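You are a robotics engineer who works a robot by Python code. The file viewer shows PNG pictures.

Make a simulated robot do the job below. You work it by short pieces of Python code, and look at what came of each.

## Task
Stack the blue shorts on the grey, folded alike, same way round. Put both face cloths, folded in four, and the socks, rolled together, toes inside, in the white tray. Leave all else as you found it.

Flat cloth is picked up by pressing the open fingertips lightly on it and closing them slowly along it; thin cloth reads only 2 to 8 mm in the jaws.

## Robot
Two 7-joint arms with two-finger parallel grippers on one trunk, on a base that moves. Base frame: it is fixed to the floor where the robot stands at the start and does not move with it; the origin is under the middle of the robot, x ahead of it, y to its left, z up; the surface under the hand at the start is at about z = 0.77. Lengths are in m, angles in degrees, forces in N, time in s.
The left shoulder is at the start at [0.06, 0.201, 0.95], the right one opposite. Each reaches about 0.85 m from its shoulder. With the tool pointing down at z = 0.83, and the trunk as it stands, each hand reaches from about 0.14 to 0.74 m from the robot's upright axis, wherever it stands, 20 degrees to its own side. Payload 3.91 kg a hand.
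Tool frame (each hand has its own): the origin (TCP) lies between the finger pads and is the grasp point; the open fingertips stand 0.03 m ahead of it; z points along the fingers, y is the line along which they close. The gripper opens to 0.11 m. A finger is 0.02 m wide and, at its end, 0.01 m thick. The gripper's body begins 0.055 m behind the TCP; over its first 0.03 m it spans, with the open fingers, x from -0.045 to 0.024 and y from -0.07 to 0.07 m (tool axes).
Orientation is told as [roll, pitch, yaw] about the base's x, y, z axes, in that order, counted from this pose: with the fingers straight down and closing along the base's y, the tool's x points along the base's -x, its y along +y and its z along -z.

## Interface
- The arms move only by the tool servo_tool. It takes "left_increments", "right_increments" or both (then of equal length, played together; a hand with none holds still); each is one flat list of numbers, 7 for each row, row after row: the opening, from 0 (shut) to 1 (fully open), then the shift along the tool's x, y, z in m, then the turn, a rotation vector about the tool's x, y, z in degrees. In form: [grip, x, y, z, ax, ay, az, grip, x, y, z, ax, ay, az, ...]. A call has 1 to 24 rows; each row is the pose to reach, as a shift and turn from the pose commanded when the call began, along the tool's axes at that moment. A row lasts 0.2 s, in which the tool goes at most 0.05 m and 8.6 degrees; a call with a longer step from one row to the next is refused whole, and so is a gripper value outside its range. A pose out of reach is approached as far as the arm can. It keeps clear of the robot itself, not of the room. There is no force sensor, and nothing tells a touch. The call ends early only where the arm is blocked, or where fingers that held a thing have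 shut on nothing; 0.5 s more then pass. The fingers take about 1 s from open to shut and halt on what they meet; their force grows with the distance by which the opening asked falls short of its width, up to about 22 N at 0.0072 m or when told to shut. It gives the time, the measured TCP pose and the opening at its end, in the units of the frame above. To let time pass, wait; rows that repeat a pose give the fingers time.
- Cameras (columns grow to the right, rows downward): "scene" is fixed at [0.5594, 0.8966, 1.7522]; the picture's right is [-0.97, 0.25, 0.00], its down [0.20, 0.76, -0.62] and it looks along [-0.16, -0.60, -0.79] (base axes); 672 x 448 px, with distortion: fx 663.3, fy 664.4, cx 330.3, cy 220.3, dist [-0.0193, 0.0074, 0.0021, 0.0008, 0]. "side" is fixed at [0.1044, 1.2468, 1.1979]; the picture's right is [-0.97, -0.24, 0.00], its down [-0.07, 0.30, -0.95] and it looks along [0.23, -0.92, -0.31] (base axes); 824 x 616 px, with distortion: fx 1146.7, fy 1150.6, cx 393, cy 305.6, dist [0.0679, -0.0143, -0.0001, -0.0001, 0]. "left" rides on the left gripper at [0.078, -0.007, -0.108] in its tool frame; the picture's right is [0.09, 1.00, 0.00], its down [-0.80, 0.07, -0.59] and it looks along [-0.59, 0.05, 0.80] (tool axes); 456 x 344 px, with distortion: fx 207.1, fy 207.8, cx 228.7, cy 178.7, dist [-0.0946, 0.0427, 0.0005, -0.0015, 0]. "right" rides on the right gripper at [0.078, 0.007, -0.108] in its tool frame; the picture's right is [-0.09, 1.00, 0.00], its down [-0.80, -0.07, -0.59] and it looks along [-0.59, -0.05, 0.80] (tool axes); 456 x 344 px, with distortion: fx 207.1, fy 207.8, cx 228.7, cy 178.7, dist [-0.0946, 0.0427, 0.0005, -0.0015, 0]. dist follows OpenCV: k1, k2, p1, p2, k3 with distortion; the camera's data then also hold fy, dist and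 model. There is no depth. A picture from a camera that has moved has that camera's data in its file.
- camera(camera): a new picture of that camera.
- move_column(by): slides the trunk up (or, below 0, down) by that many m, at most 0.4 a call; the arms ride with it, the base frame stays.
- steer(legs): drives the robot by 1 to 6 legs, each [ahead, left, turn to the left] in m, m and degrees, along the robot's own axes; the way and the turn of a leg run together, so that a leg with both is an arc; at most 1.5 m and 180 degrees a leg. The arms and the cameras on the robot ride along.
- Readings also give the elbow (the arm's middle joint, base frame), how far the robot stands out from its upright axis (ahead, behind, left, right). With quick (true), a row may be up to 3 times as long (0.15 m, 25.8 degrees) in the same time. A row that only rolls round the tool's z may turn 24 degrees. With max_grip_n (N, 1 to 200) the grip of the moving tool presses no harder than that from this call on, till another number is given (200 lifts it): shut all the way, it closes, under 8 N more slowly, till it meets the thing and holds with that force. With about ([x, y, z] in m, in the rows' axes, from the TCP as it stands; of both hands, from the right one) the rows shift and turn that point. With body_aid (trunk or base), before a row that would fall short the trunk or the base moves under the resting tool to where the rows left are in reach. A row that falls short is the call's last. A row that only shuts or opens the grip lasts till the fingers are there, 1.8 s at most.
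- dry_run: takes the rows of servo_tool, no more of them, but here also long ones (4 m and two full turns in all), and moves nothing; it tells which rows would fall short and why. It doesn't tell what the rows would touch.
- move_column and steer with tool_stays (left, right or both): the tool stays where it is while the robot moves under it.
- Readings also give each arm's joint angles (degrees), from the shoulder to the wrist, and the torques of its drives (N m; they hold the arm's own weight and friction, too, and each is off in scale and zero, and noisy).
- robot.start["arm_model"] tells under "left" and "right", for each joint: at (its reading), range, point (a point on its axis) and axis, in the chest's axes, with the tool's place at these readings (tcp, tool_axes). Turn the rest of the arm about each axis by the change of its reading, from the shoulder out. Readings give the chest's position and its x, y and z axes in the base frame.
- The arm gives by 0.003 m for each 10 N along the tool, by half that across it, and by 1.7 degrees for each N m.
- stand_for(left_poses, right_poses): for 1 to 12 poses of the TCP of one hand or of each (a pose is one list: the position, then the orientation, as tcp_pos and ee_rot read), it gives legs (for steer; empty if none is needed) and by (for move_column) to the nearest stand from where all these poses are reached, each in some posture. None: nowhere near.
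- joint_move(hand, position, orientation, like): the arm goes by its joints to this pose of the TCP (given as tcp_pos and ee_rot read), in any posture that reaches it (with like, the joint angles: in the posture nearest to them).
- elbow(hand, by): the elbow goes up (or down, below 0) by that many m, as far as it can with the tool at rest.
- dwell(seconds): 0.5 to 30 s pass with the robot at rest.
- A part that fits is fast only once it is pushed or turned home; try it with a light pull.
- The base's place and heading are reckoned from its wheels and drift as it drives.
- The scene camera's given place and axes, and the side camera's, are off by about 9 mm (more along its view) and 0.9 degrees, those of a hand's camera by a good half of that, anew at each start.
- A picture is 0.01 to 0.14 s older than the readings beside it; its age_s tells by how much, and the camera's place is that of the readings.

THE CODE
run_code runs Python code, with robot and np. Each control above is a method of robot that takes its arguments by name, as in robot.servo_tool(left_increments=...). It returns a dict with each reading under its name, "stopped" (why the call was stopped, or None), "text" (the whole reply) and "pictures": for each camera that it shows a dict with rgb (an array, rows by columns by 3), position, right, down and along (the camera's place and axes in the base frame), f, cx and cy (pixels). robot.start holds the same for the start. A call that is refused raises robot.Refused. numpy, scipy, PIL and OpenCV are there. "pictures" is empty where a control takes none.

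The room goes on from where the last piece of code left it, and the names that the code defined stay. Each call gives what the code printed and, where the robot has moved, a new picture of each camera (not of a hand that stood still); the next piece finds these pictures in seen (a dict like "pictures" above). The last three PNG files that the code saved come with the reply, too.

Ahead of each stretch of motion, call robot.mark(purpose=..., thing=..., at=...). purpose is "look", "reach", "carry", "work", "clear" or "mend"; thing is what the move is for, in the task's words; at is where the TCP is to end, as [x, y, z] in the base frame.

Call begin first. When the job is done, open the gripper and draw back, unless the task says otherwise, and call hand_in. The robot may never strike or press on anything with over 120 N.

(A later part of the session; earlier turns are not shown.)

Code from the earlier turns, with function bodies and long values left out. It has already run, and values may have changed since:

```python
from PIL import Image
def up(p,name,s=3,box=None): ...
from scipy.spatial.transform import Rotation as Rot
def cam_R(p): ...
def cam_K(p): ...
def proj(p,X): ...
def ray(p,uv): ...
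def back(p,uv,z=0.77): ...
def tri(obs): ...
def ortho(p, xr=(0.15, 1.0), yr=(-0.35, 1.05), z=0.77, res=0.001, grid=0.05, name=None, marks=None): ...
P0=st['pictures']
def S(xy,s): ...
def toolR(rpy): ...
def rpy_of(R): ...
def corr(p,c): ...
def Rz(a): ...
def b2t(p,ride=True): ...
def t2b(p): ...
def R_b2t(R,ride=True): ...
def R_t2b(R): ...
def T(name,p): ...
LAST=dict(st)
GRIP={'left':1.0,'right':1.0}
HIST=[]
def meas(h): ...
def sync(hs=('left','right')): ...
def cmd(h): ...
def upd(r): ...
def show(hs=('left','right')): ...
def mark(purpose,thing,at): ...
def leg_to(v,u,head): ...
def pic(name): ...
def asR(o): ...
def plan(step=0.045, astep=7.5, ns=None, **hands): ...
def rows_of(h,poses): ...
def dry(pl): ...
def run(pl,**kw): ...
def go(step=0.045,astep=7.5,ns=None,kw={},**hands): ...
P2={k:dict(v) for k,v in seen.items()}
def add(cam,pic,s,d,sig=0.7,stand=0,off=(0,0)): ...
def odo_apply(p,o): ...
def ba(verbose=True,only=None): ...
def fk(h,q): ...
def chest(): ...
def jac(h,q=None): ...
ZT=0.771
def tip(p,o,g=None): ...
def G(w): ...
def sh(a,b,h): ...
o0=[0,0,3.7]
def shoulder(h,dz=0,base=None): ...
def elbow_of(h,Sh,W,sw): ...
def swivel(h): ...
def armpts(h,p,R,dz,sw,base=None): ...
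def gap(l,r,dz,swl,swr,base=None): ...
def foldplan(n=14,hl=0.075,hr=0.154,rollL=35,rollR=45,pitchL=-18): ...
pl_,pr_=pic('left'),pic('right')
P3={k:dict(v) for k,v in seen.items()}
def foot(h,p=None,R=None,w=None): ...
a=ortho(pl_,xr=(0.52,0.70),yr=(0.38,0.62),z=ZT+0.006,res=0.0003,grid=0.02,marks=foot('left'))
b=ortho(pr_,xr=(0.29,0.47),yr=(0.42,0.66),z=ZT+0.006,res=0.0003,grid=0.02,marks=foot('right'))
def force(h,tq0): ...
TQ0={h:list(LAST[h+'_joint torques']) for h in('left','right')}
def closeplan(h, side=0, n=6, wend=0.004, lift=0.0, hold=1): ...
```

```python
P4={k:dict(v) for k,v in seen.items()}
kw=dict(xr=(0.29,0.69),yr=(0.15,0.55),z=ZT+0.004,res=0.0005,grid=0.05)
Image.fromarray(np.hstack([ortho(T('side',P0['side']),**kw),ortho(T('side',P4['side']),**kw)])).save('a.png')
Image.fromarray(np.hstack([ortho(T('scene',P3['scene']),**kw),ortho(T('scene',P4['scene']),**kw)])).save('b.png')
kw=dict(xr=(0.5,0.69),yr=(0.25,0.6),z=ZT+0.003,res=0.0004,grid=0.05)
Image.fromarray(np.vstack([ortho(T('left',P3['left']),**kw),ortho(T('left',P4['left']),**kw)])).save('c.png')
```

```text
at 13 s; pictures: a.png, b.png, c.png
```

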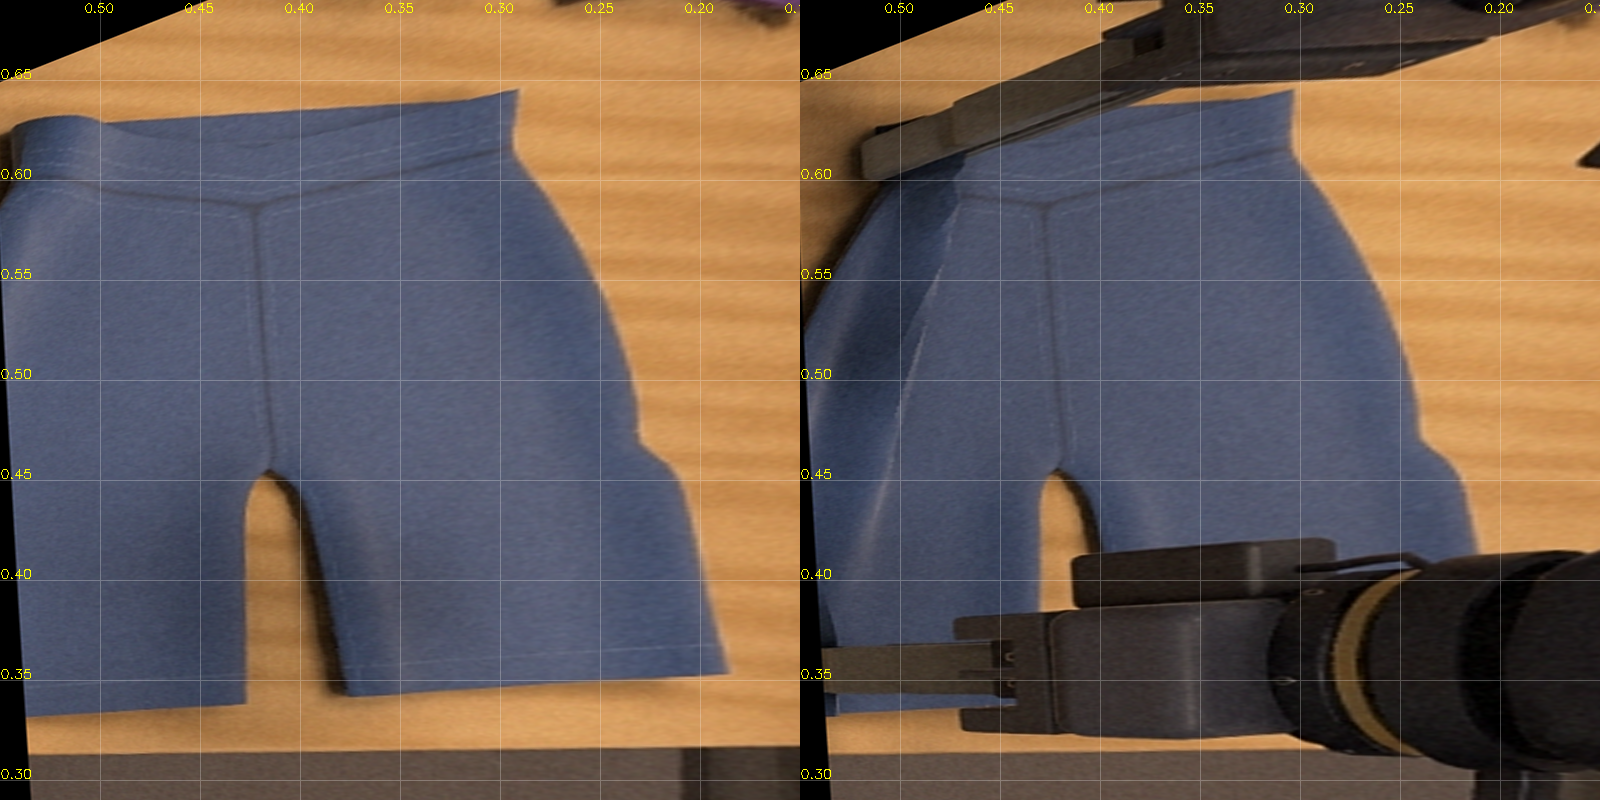

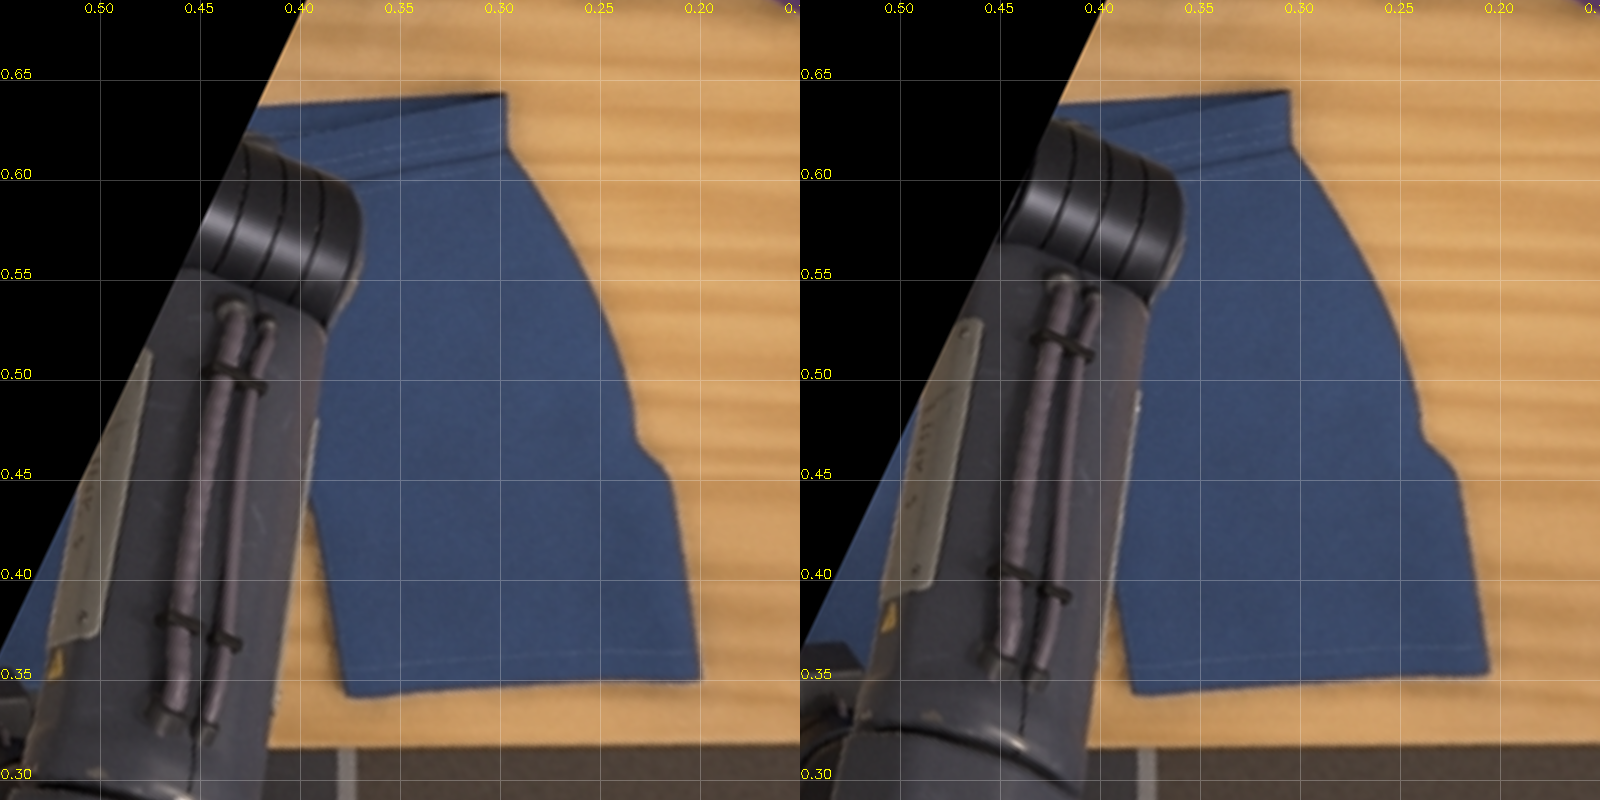

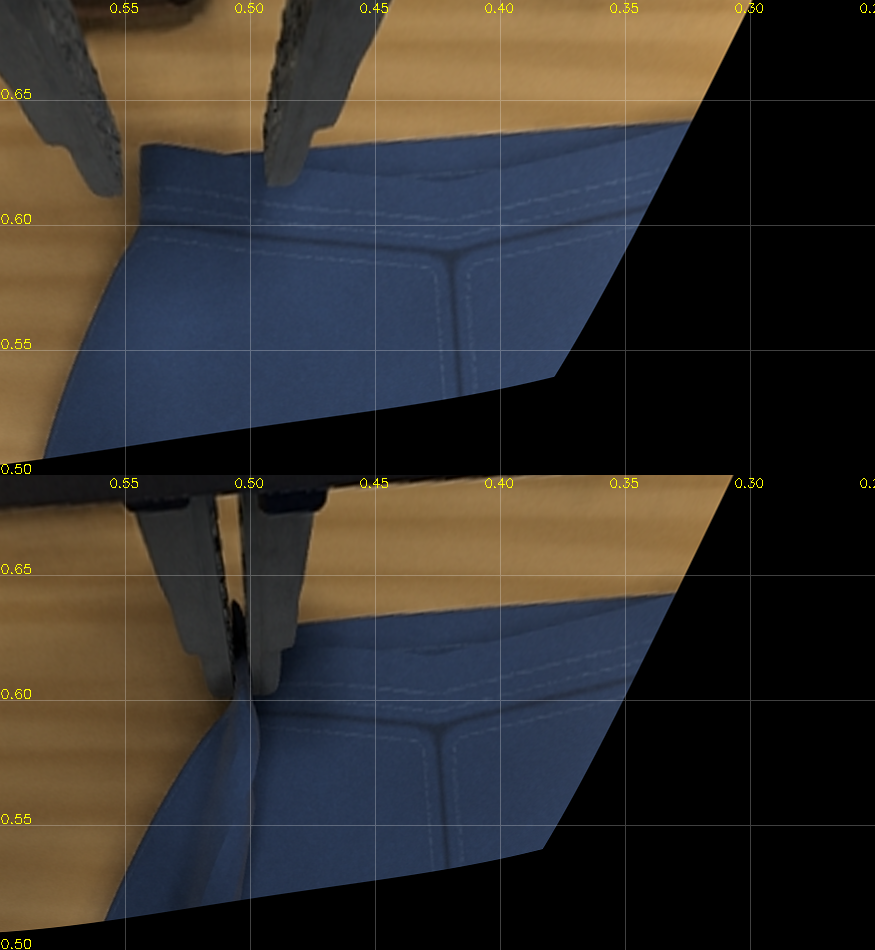

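```python
CRO=np.array([0.4557,0.4165])
def foldplan(n=16,hl=0.076,hr=0.150,rollL=40,rollR=47,pitchL=-15):
    L=[];Rr=[]
    for i in range(1,n+1):
        s=i/n; e=0.75*s+0.25*(0.5-0.5*np.cos(np.pi*s)); ph=np.pi*e
        L.append(tip(sh(0.1605,hl*np.cos(ph),0.002+0.8*hl*np.sin(ph)+0.026*s),[rollL*(s**2.2-0.7*np.sin(np.pi*s)*(1-s)**2),pitchL*s**2.5,3.7],0))
        Rr.append(tip(sh(-0.0925,hr*np.cos(ph),0.002+0.72*hr*np.sin(ph)+0.024*s),[rollR*min(1,s*1.8),0,3.7],0))
    return L,Rr
L,Rr=foldplan()
pl=plan(step=0.048,astep=8.4,left=L,right=Rr); r=dry(pl)
print([int(1000*gap(l,r_,0,25,15)) for l,r_ in zip(pl['left'],pl['right'])])
if 'every row' in r['text']:
    mark('work','blue shorts',L[-1][0]); run(pl); show()
    up(pic('left'),'a.png',3); up(pic('right'),'b.png',3)
```

```text
DRY n=16: left hand would fall short: row 16 (row 16: joint 4 at its end (1 is at the shoulder); short by 0.009 m and 5.0 degrees; no clear posture reaches the last pose from here; it does with the base 0.0 m ahead and -0.2 to the left and the trunk moved by -0.15; with body_aid the robot looks for a place from which the rows are in reach)
[142, 152, 167, 186, 206, 223, 236, 246, 253, 250, 245, 239, 229, 215, -1000, -1000]
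at 13 s; pictures: scene, side
```

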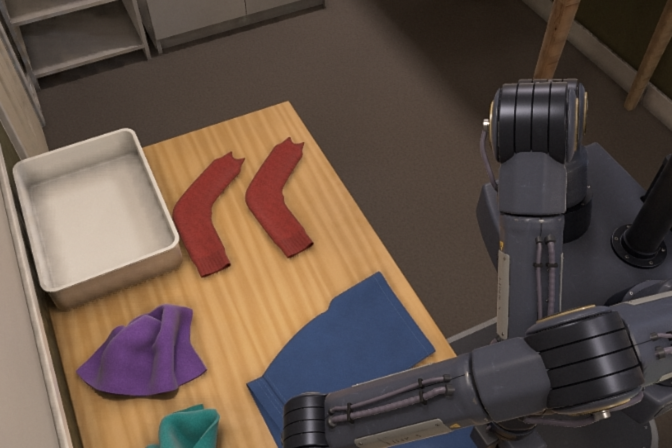

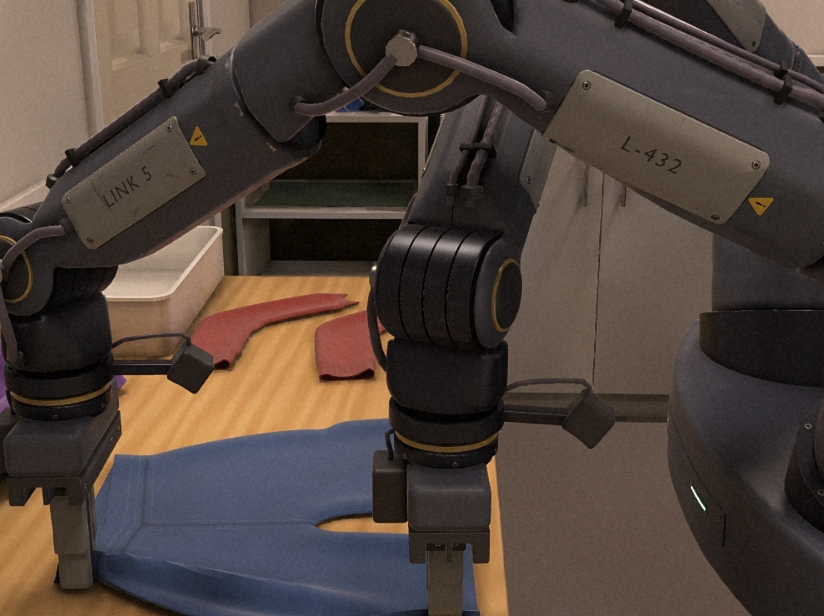

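```python
L,Rr=foldplan(rollL=29,pitchL=-19)
pl=plan(step=0.048,astep=8.4,left=L,right=Rr); r=dry(pl)
print(np.linalg.norm(L[-1][0]-0.205*L[-1][1][:,2]-shoulder('left')))
if 'every row' in r['text']:
    mark('work','blue shorts',L[-1][0]); run(pl); show()
    up(pic('left'),'a.png',3); up(pic('right'),'b.png',3)
```

```text
DRY n=16: every row is in reach
0.6209694286136244
left p [0.6127 0.3356 0.8236] rpy [ 29.3 -19.3   3.3] w 0.0049 err mm [-0.5 -0.3 -0.2] q [-37.5, 87.9, -13.3, 36.2, -38.1, 77.1, 56.3] tq [-5.51, -19.83, -0.08, -6.6, -0.55, 0.38, 0.21] elb [0.327 0.408 1.112]
right p [0.3737 0.2388 0.8181] rpy [47.3  0.   3.5] w 0.0035 err mm [-0.8 -0.2  0.6] q [54.2, 50.6, 42.7, 115.9, -12.4, 36.0, -12.3] tq [-3.51, -12.52, 5.15, -0.62, 0.59, 0.36, -0.02] elb [ 0.211 -0.08   1.159]
t 17.5 stopped None base [-0.     0.392] 0.1 chest z 1.0293 out [0.64, 0.29, 0.3, 0.56]
at 17 s; pictures: scene, right, left, side, a.png, b.png
```

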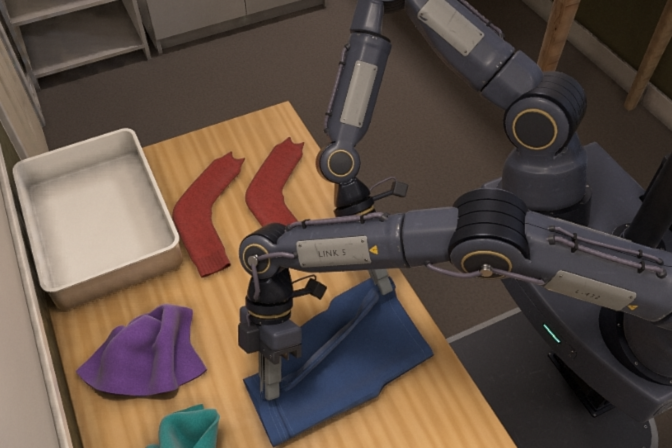

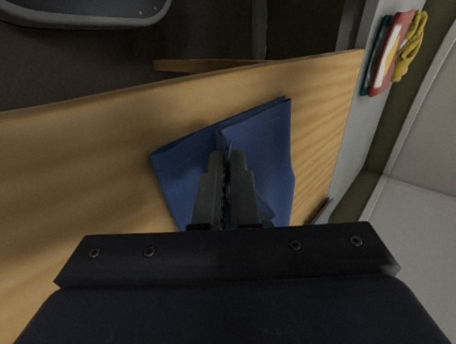

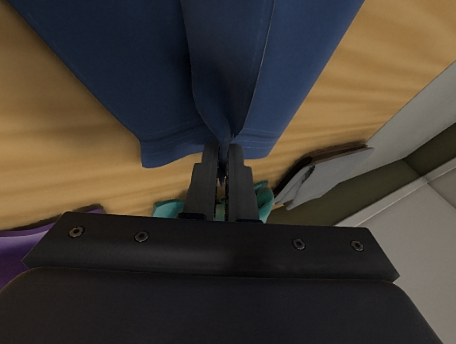

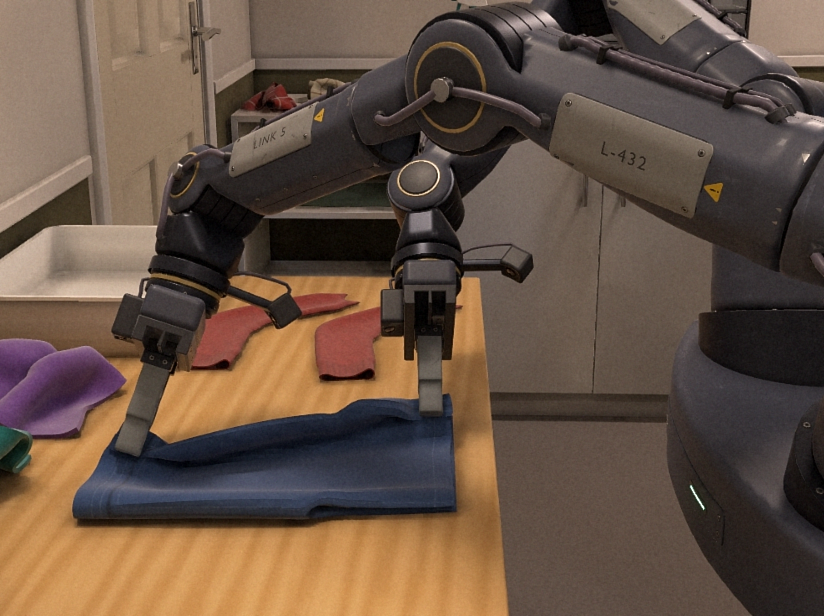

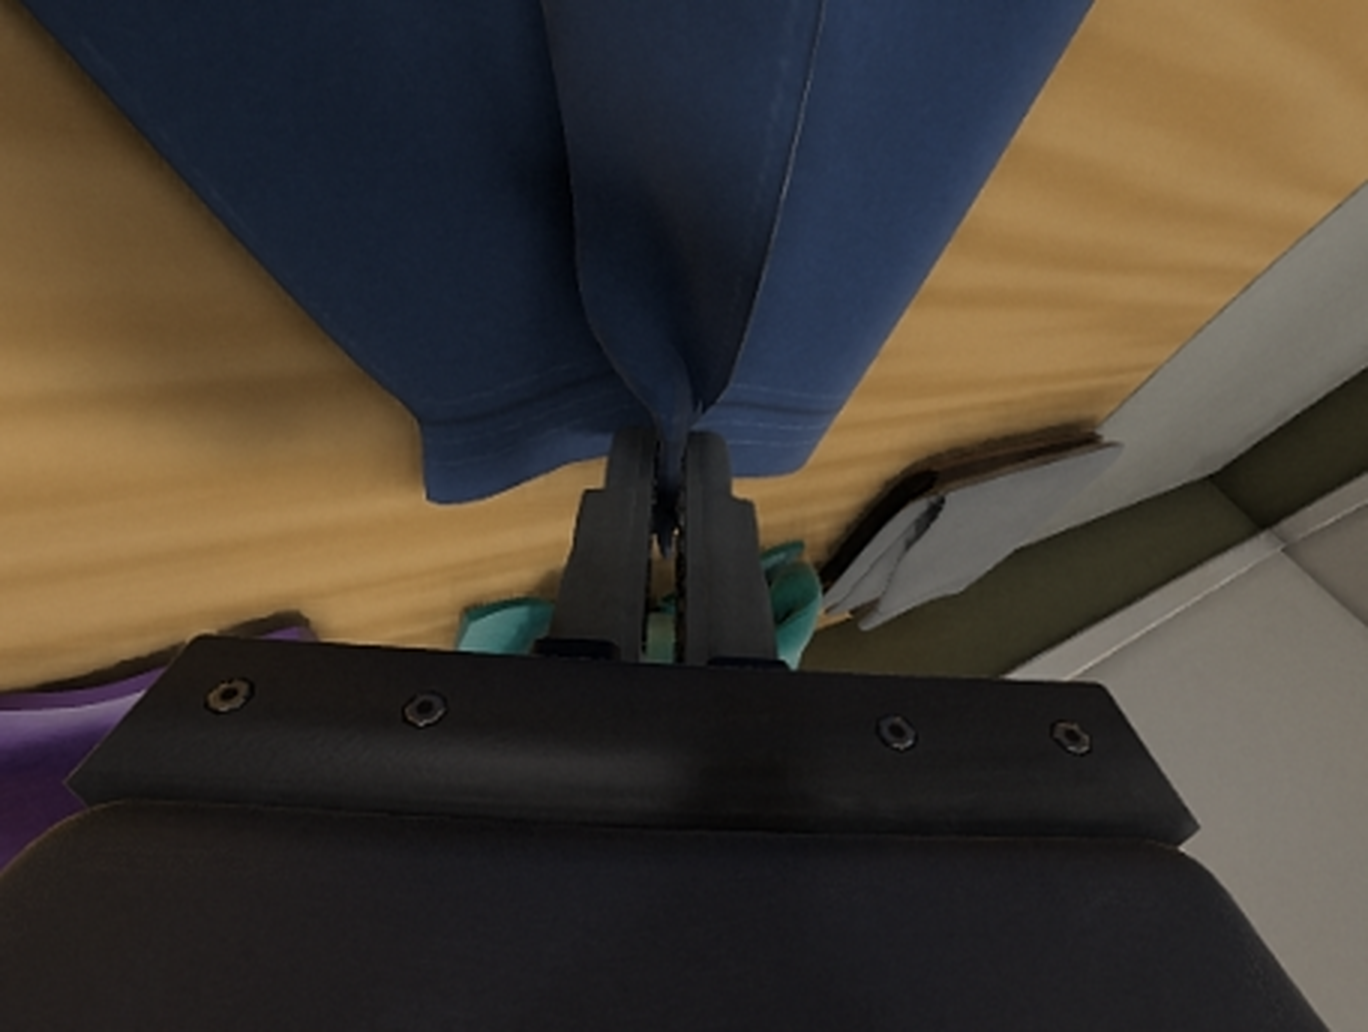

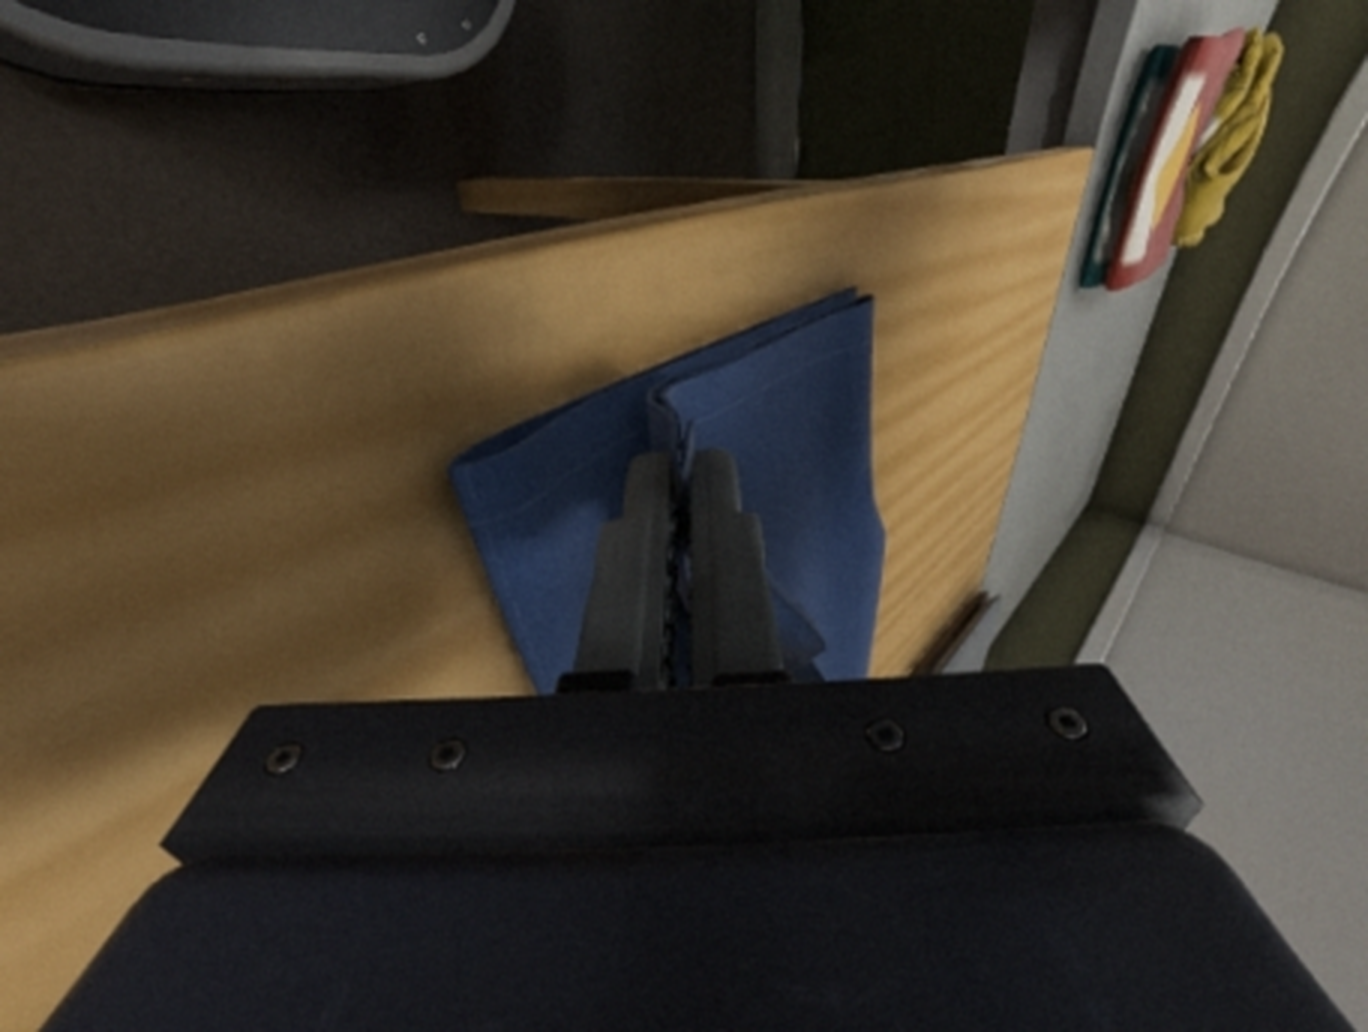

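```python
mark('clear','blue shorts',sh(0.12,-0.10,0.14))
g=G(0.024)
L=[tip(sh(0.1605,-0.078,0.030),[27,-19,3.7],g),tip(sh(0.1605,-0.08,0.030),[24,-19,3.7],g),tip(sh(0.1605,-0.14,0.030),[8,-17,3.7],g),tip(sh(0.15,-0.145,0.07),[0,-15,3.7],G(0.04)),tip(sh(0.06,-0.02,0.15),[0,-5,0],G(0.08))]
Rr=[tip(sh(-0.0925,-0.152,0.028),[44,0,3.7],g),tip(sh(-0.0925,-0.155,0.029),[39,0,3.7],g),tip(sh(-0.0925,-0.225,0.029),[24,0,3.7],g),tip(sh(-0.0925,-0.25,0.07),[15,0,3.7],G(0.04)),tip(sh(-0.07,-0.29,0.15),[0,0,0],G(0.08))]
pl=plan(step=[.02,.02,.02,.04,.045],ns=[2,1,0,0,0],left=L,right=Rr); r=dry(pl)
if 'every row' in r['text']:
    run(pl); show()
    kw=dict(xr=(0.28,0.72),yr=(0.12,0.52),z=ZT+0.008,res=0.0005,grid=0.05)
    ps,pd,pl_=pic('scene'),pic('side'),pic('left')
    Image.fromarray(np.hstack([ortho(ps,**kw),ortho(pl_,**kw)])).save('a.png'); up(pd,'b.png',3,(30,350,520,580))
```

```text
DRY n=13: every row is in reach
left p [0.5133 0.4012 0.9509] rpy [ 0.  -5.  -0.1] w 0.0801 err mm [-1.   0.7  0. ] q [-24.7, 45.2, 4.5, 81.4, -26.7, 61.3, 41.5] tq [-4.83, -13.69, 2.86, -6.17, 0.05, 0.02, 0.25] elb [0.276 0.584 1.287]
right p [0.4026 0.1219 0.9514] rpy [0.4 0.  0.2] w 0.0803 err mm [-2.  -0.7  0.4] q [26.5, 16.6, 26.7, 110.3, -32.2, 58.8, 17.1] tq [-2.62, -10.36, 3.09, -4.8, 0.03, 0.11, 0.0] elb [0.145 0.042 1.318]
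t 21.2 stopped None base [-0.     0.392] 0.1 chest z 1.0287 out [0.56, 0.29, 0.29, 0.42]
at 21 s; pictures: scene, right, left, side, a.png, b.png
```

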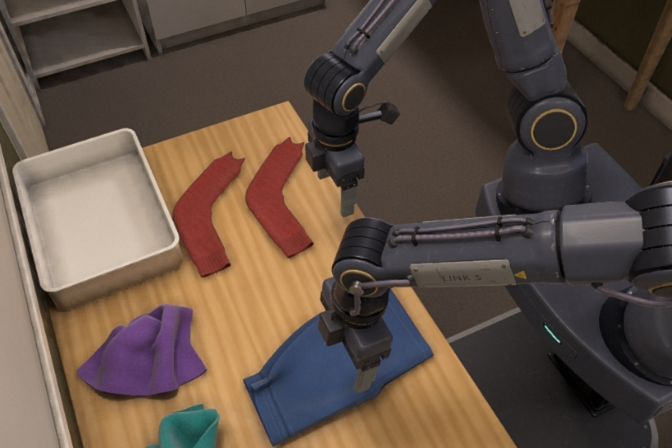

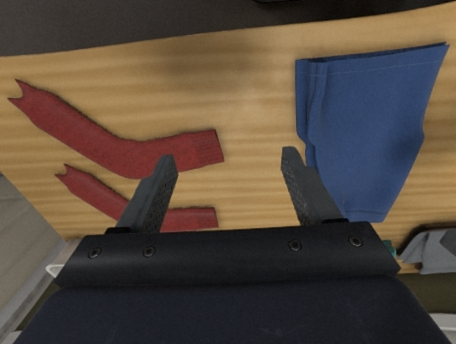

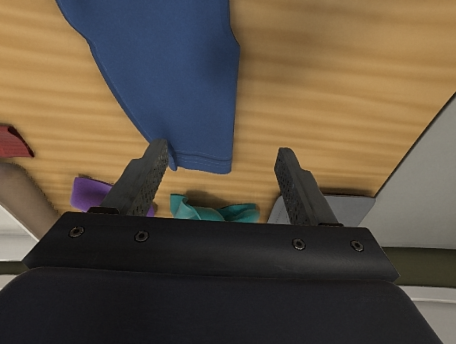

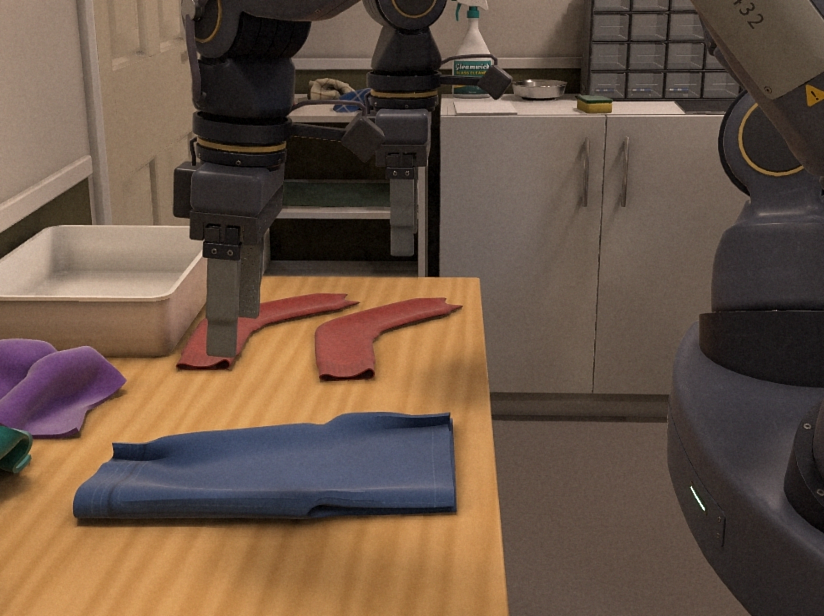

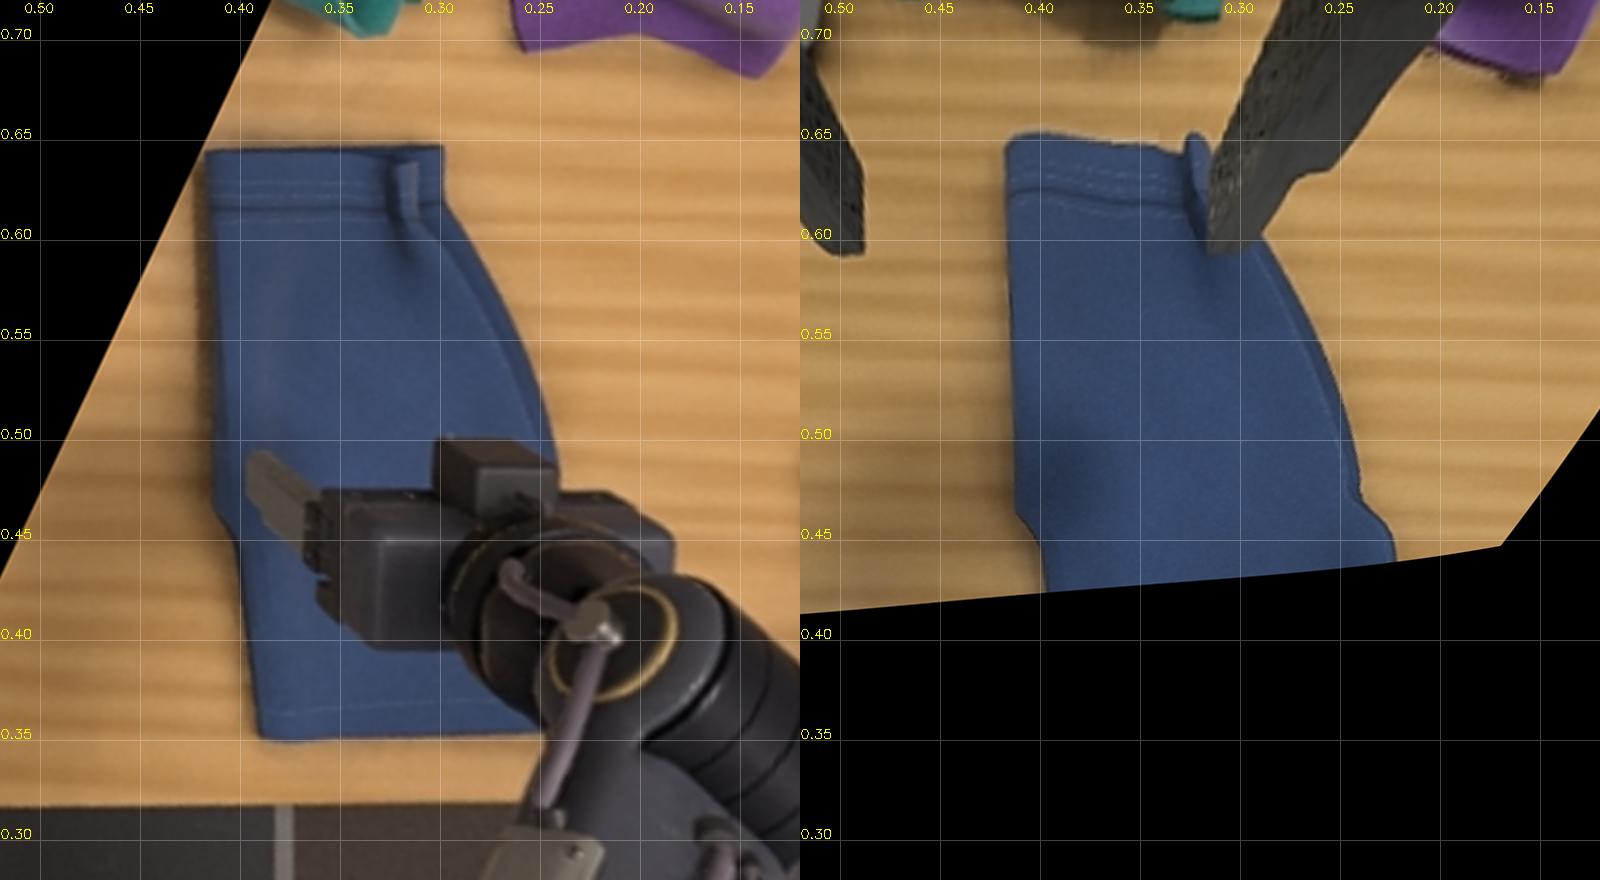

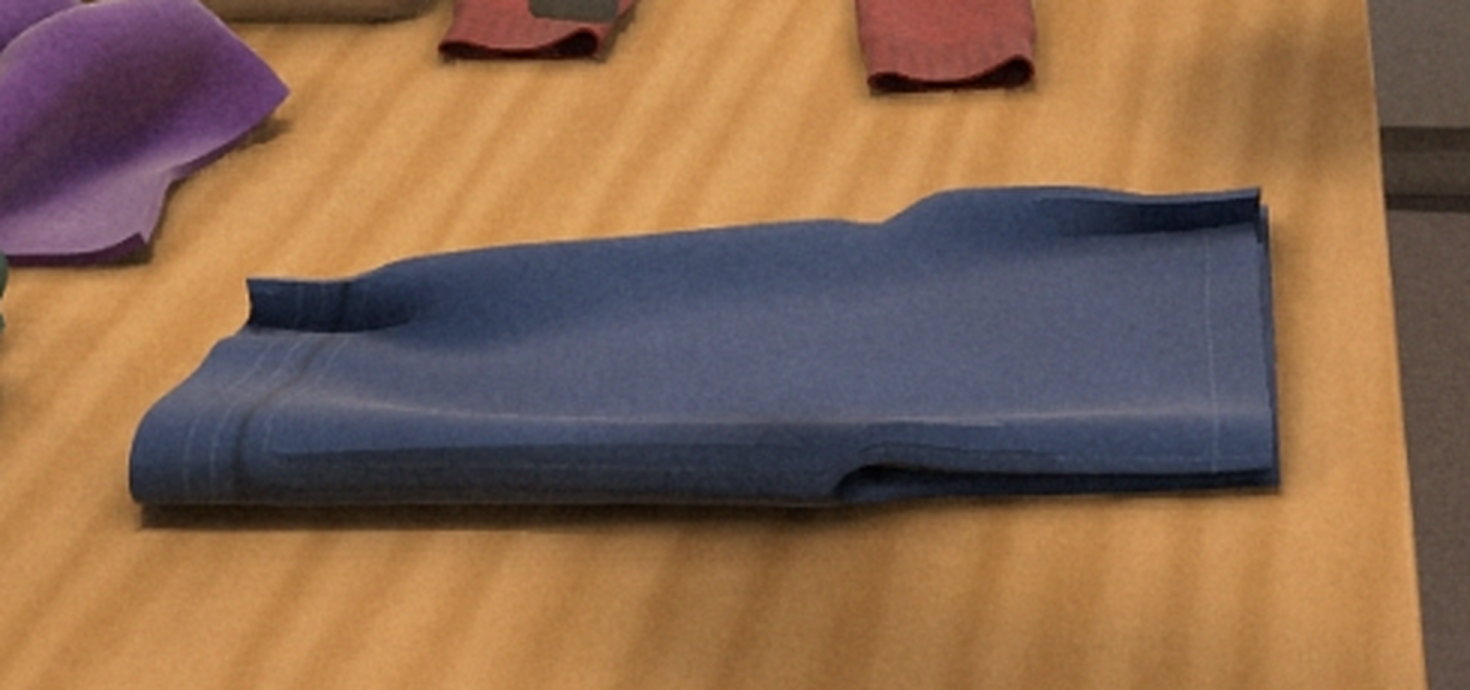

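```python
print([(i,h[0],h[2]['clock']) for i,h in enumerate(HIST)])
P5={k:dict(v) for k,v in seen.items()}
pa=T('left',P2['left']); pb=T('left',[h for h in HIST if h[0]=='left' and abs(h[2]['clock']-17.5)<0.1][0][1]); pc=T('left',P5['left']); pr=T('right',P5['right'])
def enh(p,box,s,gain=2.0,off=25):
    g=p['rgb'][box[1]:box[3],box[0]:box[2]].astype(float); g=np.clip((g-off)*gain,0,255).astype(np.uint8)
    return Image.fromarray(g).resize((g.shape[1]*s,g.shape[0]*s),Image.LANCZOS)
enh(pb,(260,130,390,220),10,2,10).save('a.png'); enh(pr,(386,210,456,290),12,1.6,10).save('b.png')
print('waist corner',tri([(pa,S((642,415),3)),(pb,S((865,629),3))]))
print('hem corner',tri([(pa,S((497,312),3)),(pb,S((828,610),3))]))
print('fold right',tri([(pa,S((492,95),3)),(pb,S((928,492),3))]))
print('fold left',tri([(pa,S((925,133),3)),(pb,S((1118,444),3))]))
print('waist left',tri([(pa,S((833,428),3)),(pb,S((1020,549),3))]))
up(P5['right'],'c.png',3)
```

```text
[(0, 'left', 5.5), (1, 'left', 9.2), (2, 'right', 9.2), (3, 'left', 10.5), (4, 'right', 10.5), (5, 'left', 12.8), (6, 'right', 12.8), (7, 'left', 17.5), (8, 'right', 17.5), (9, 'scene', 21.2), (10, 'side', 21.2), (11, 'left', 21.2)]
waist corner (array([0.84943565, 0.58497497, 0.79396023]), [0.001065392297859235, 0.0010653922978593575])
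hem corner (array([0.78361118, 0.50788394, 0.79371972]), [0.0012811354291028245, 0.001281135429102696])
fold right (array([0.68620293, 0.5177019 , 0.78670764]), [0.0006165374451286312, 0.0006165374451285956])
fold left (array([0.68004309, 0.69292592, 0.78939654]), [0.0005281748173537481, 0.0005281748173538132])
waist left (array([0.80386864, 0.69795563, 0.80895788]), [0.021500140596674464, 0.021500140596674423])
at 21 s; pictures: a.png, b.png, c.png
```

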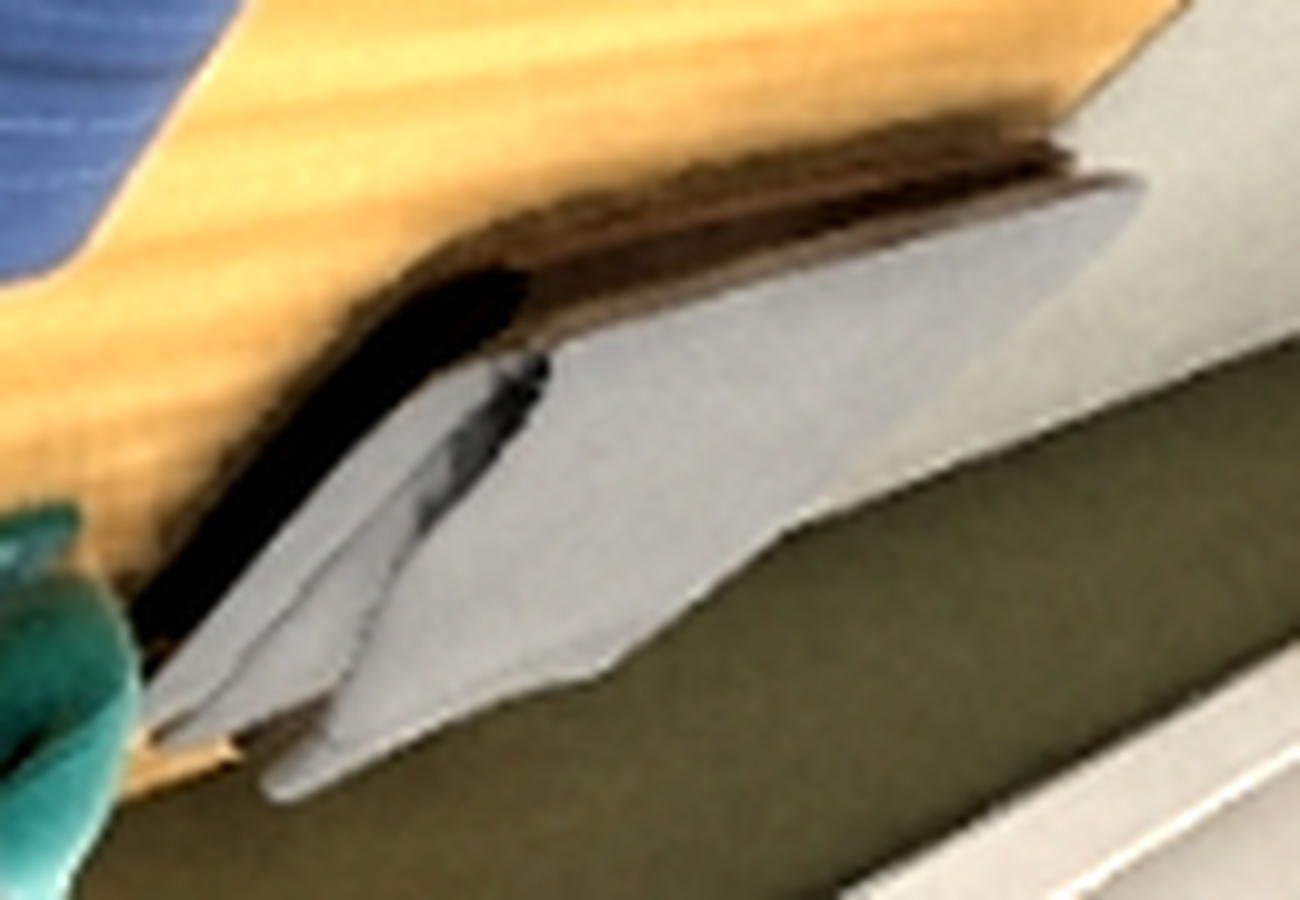

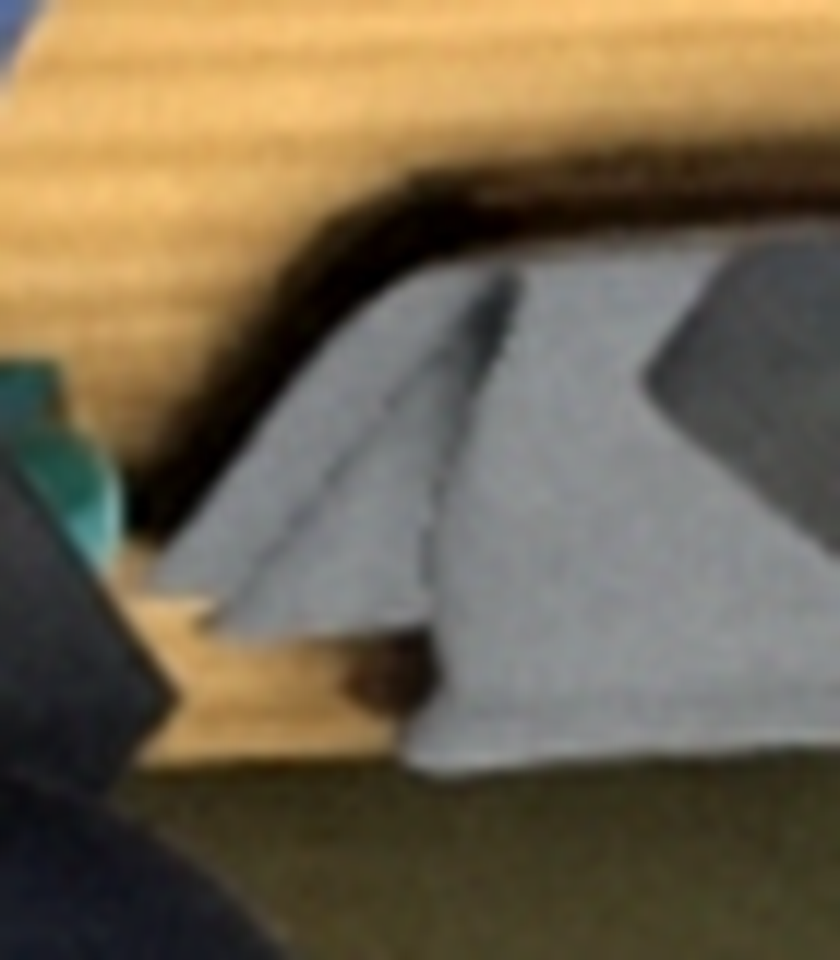

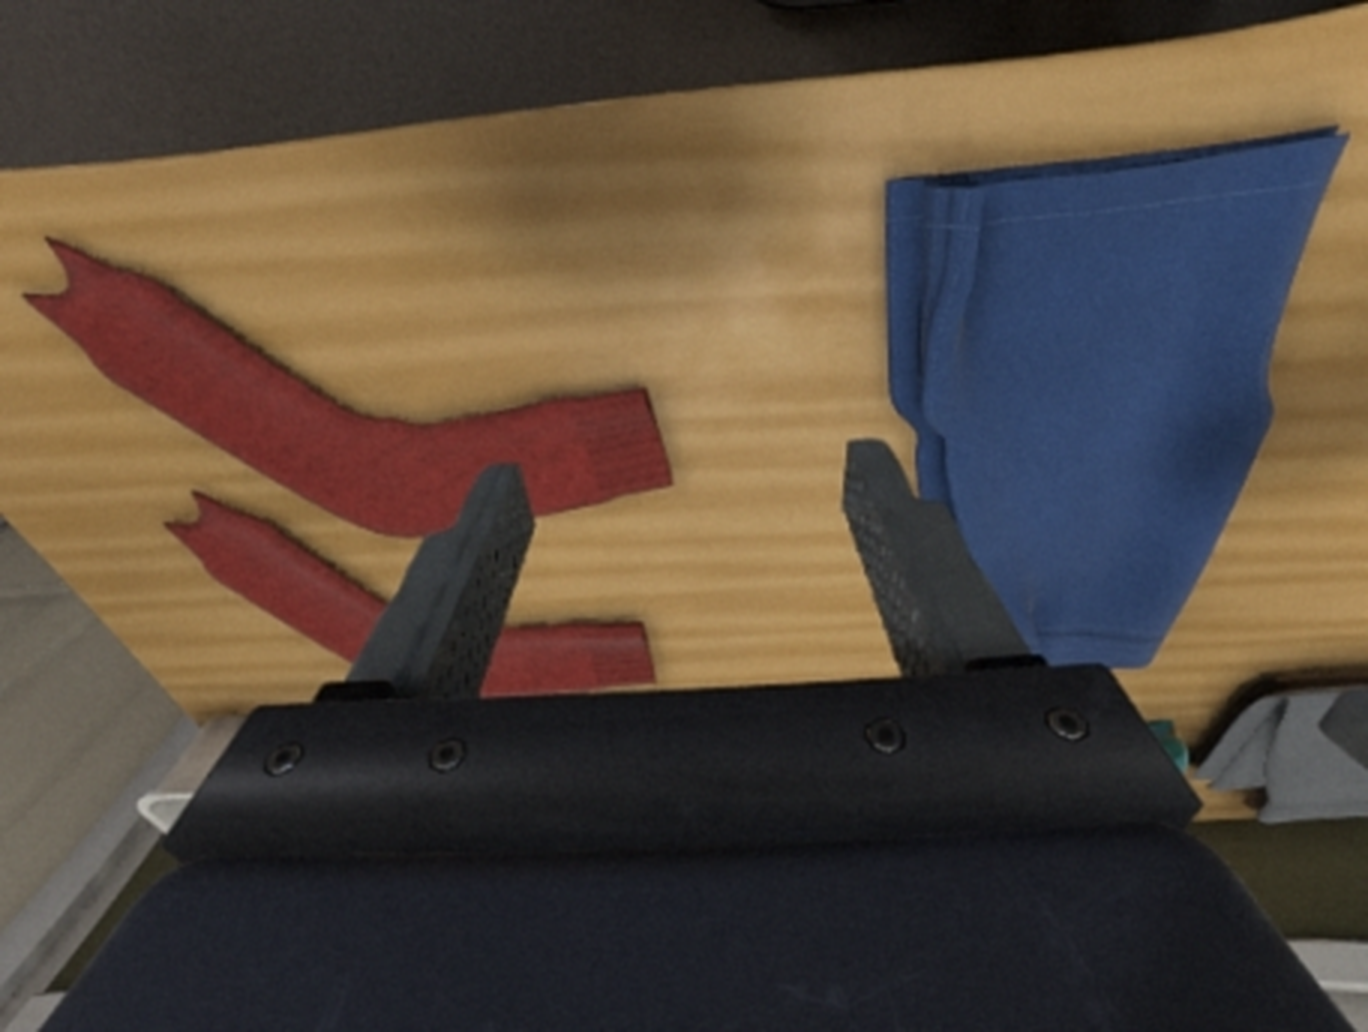

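```python
def ori(yaw,d=0,ang=0):
    # fingers lean by ang toward the direction d (deg, table frame), from the upright pose with this yaw
    ax=np.array([np.sin(np.radians(d)),-np.cos(np.radians(d)),0])
    return Rot.from_rotvec(ax*np.radians(ang)).as_matrix()@toolR([0,0,yaw])
print(ori(0,0,30)[:,2])
o=ori(-88.5); PP=np.array([0.477,0.326,ZT])
pl=plan(step=[0.03,0.012,0.005],astep=8.4,left=[tip(PP+[0,0,0.03],o,G(0.08)),tip(PP+[0,0,0.012],o),tip(PP+[0,0,0.0025],o)]); r=dry(pl)
if 'every row' in r['text']:
    mark('reach','blue shorts',PP+[0,0,0.033]); run(pl); show(['left'])
    up(pic('left'),'a.png',3); up(pic('side'),'b.png',3,(30,350,520,580))
```

```text
[ 0.5        0.        -0.8660254]
DRY n=15: every row is in reach
left p [0.4765 0.3269 0.8047] rpy [  0.2   0.1 -88.8] w 0.0802 err mm [-0.5  0.9  1.2] q [-18.2, 66.3, 19.7, 80.8, -45.7, 54.8, -27.1] tq [-4.59, -14.94, 3.45, -3.87, -0.01, 0.05, 0.23] elb [0.353 0.552 1.19 ]
t 24.5 stopped None base [-0.     0.392] 0.1 chest z 1.0294 out [0.53, 0.29, 0.29, 0.43]
at 24 s; pictures: scene, left, side, a.png, b.png
```

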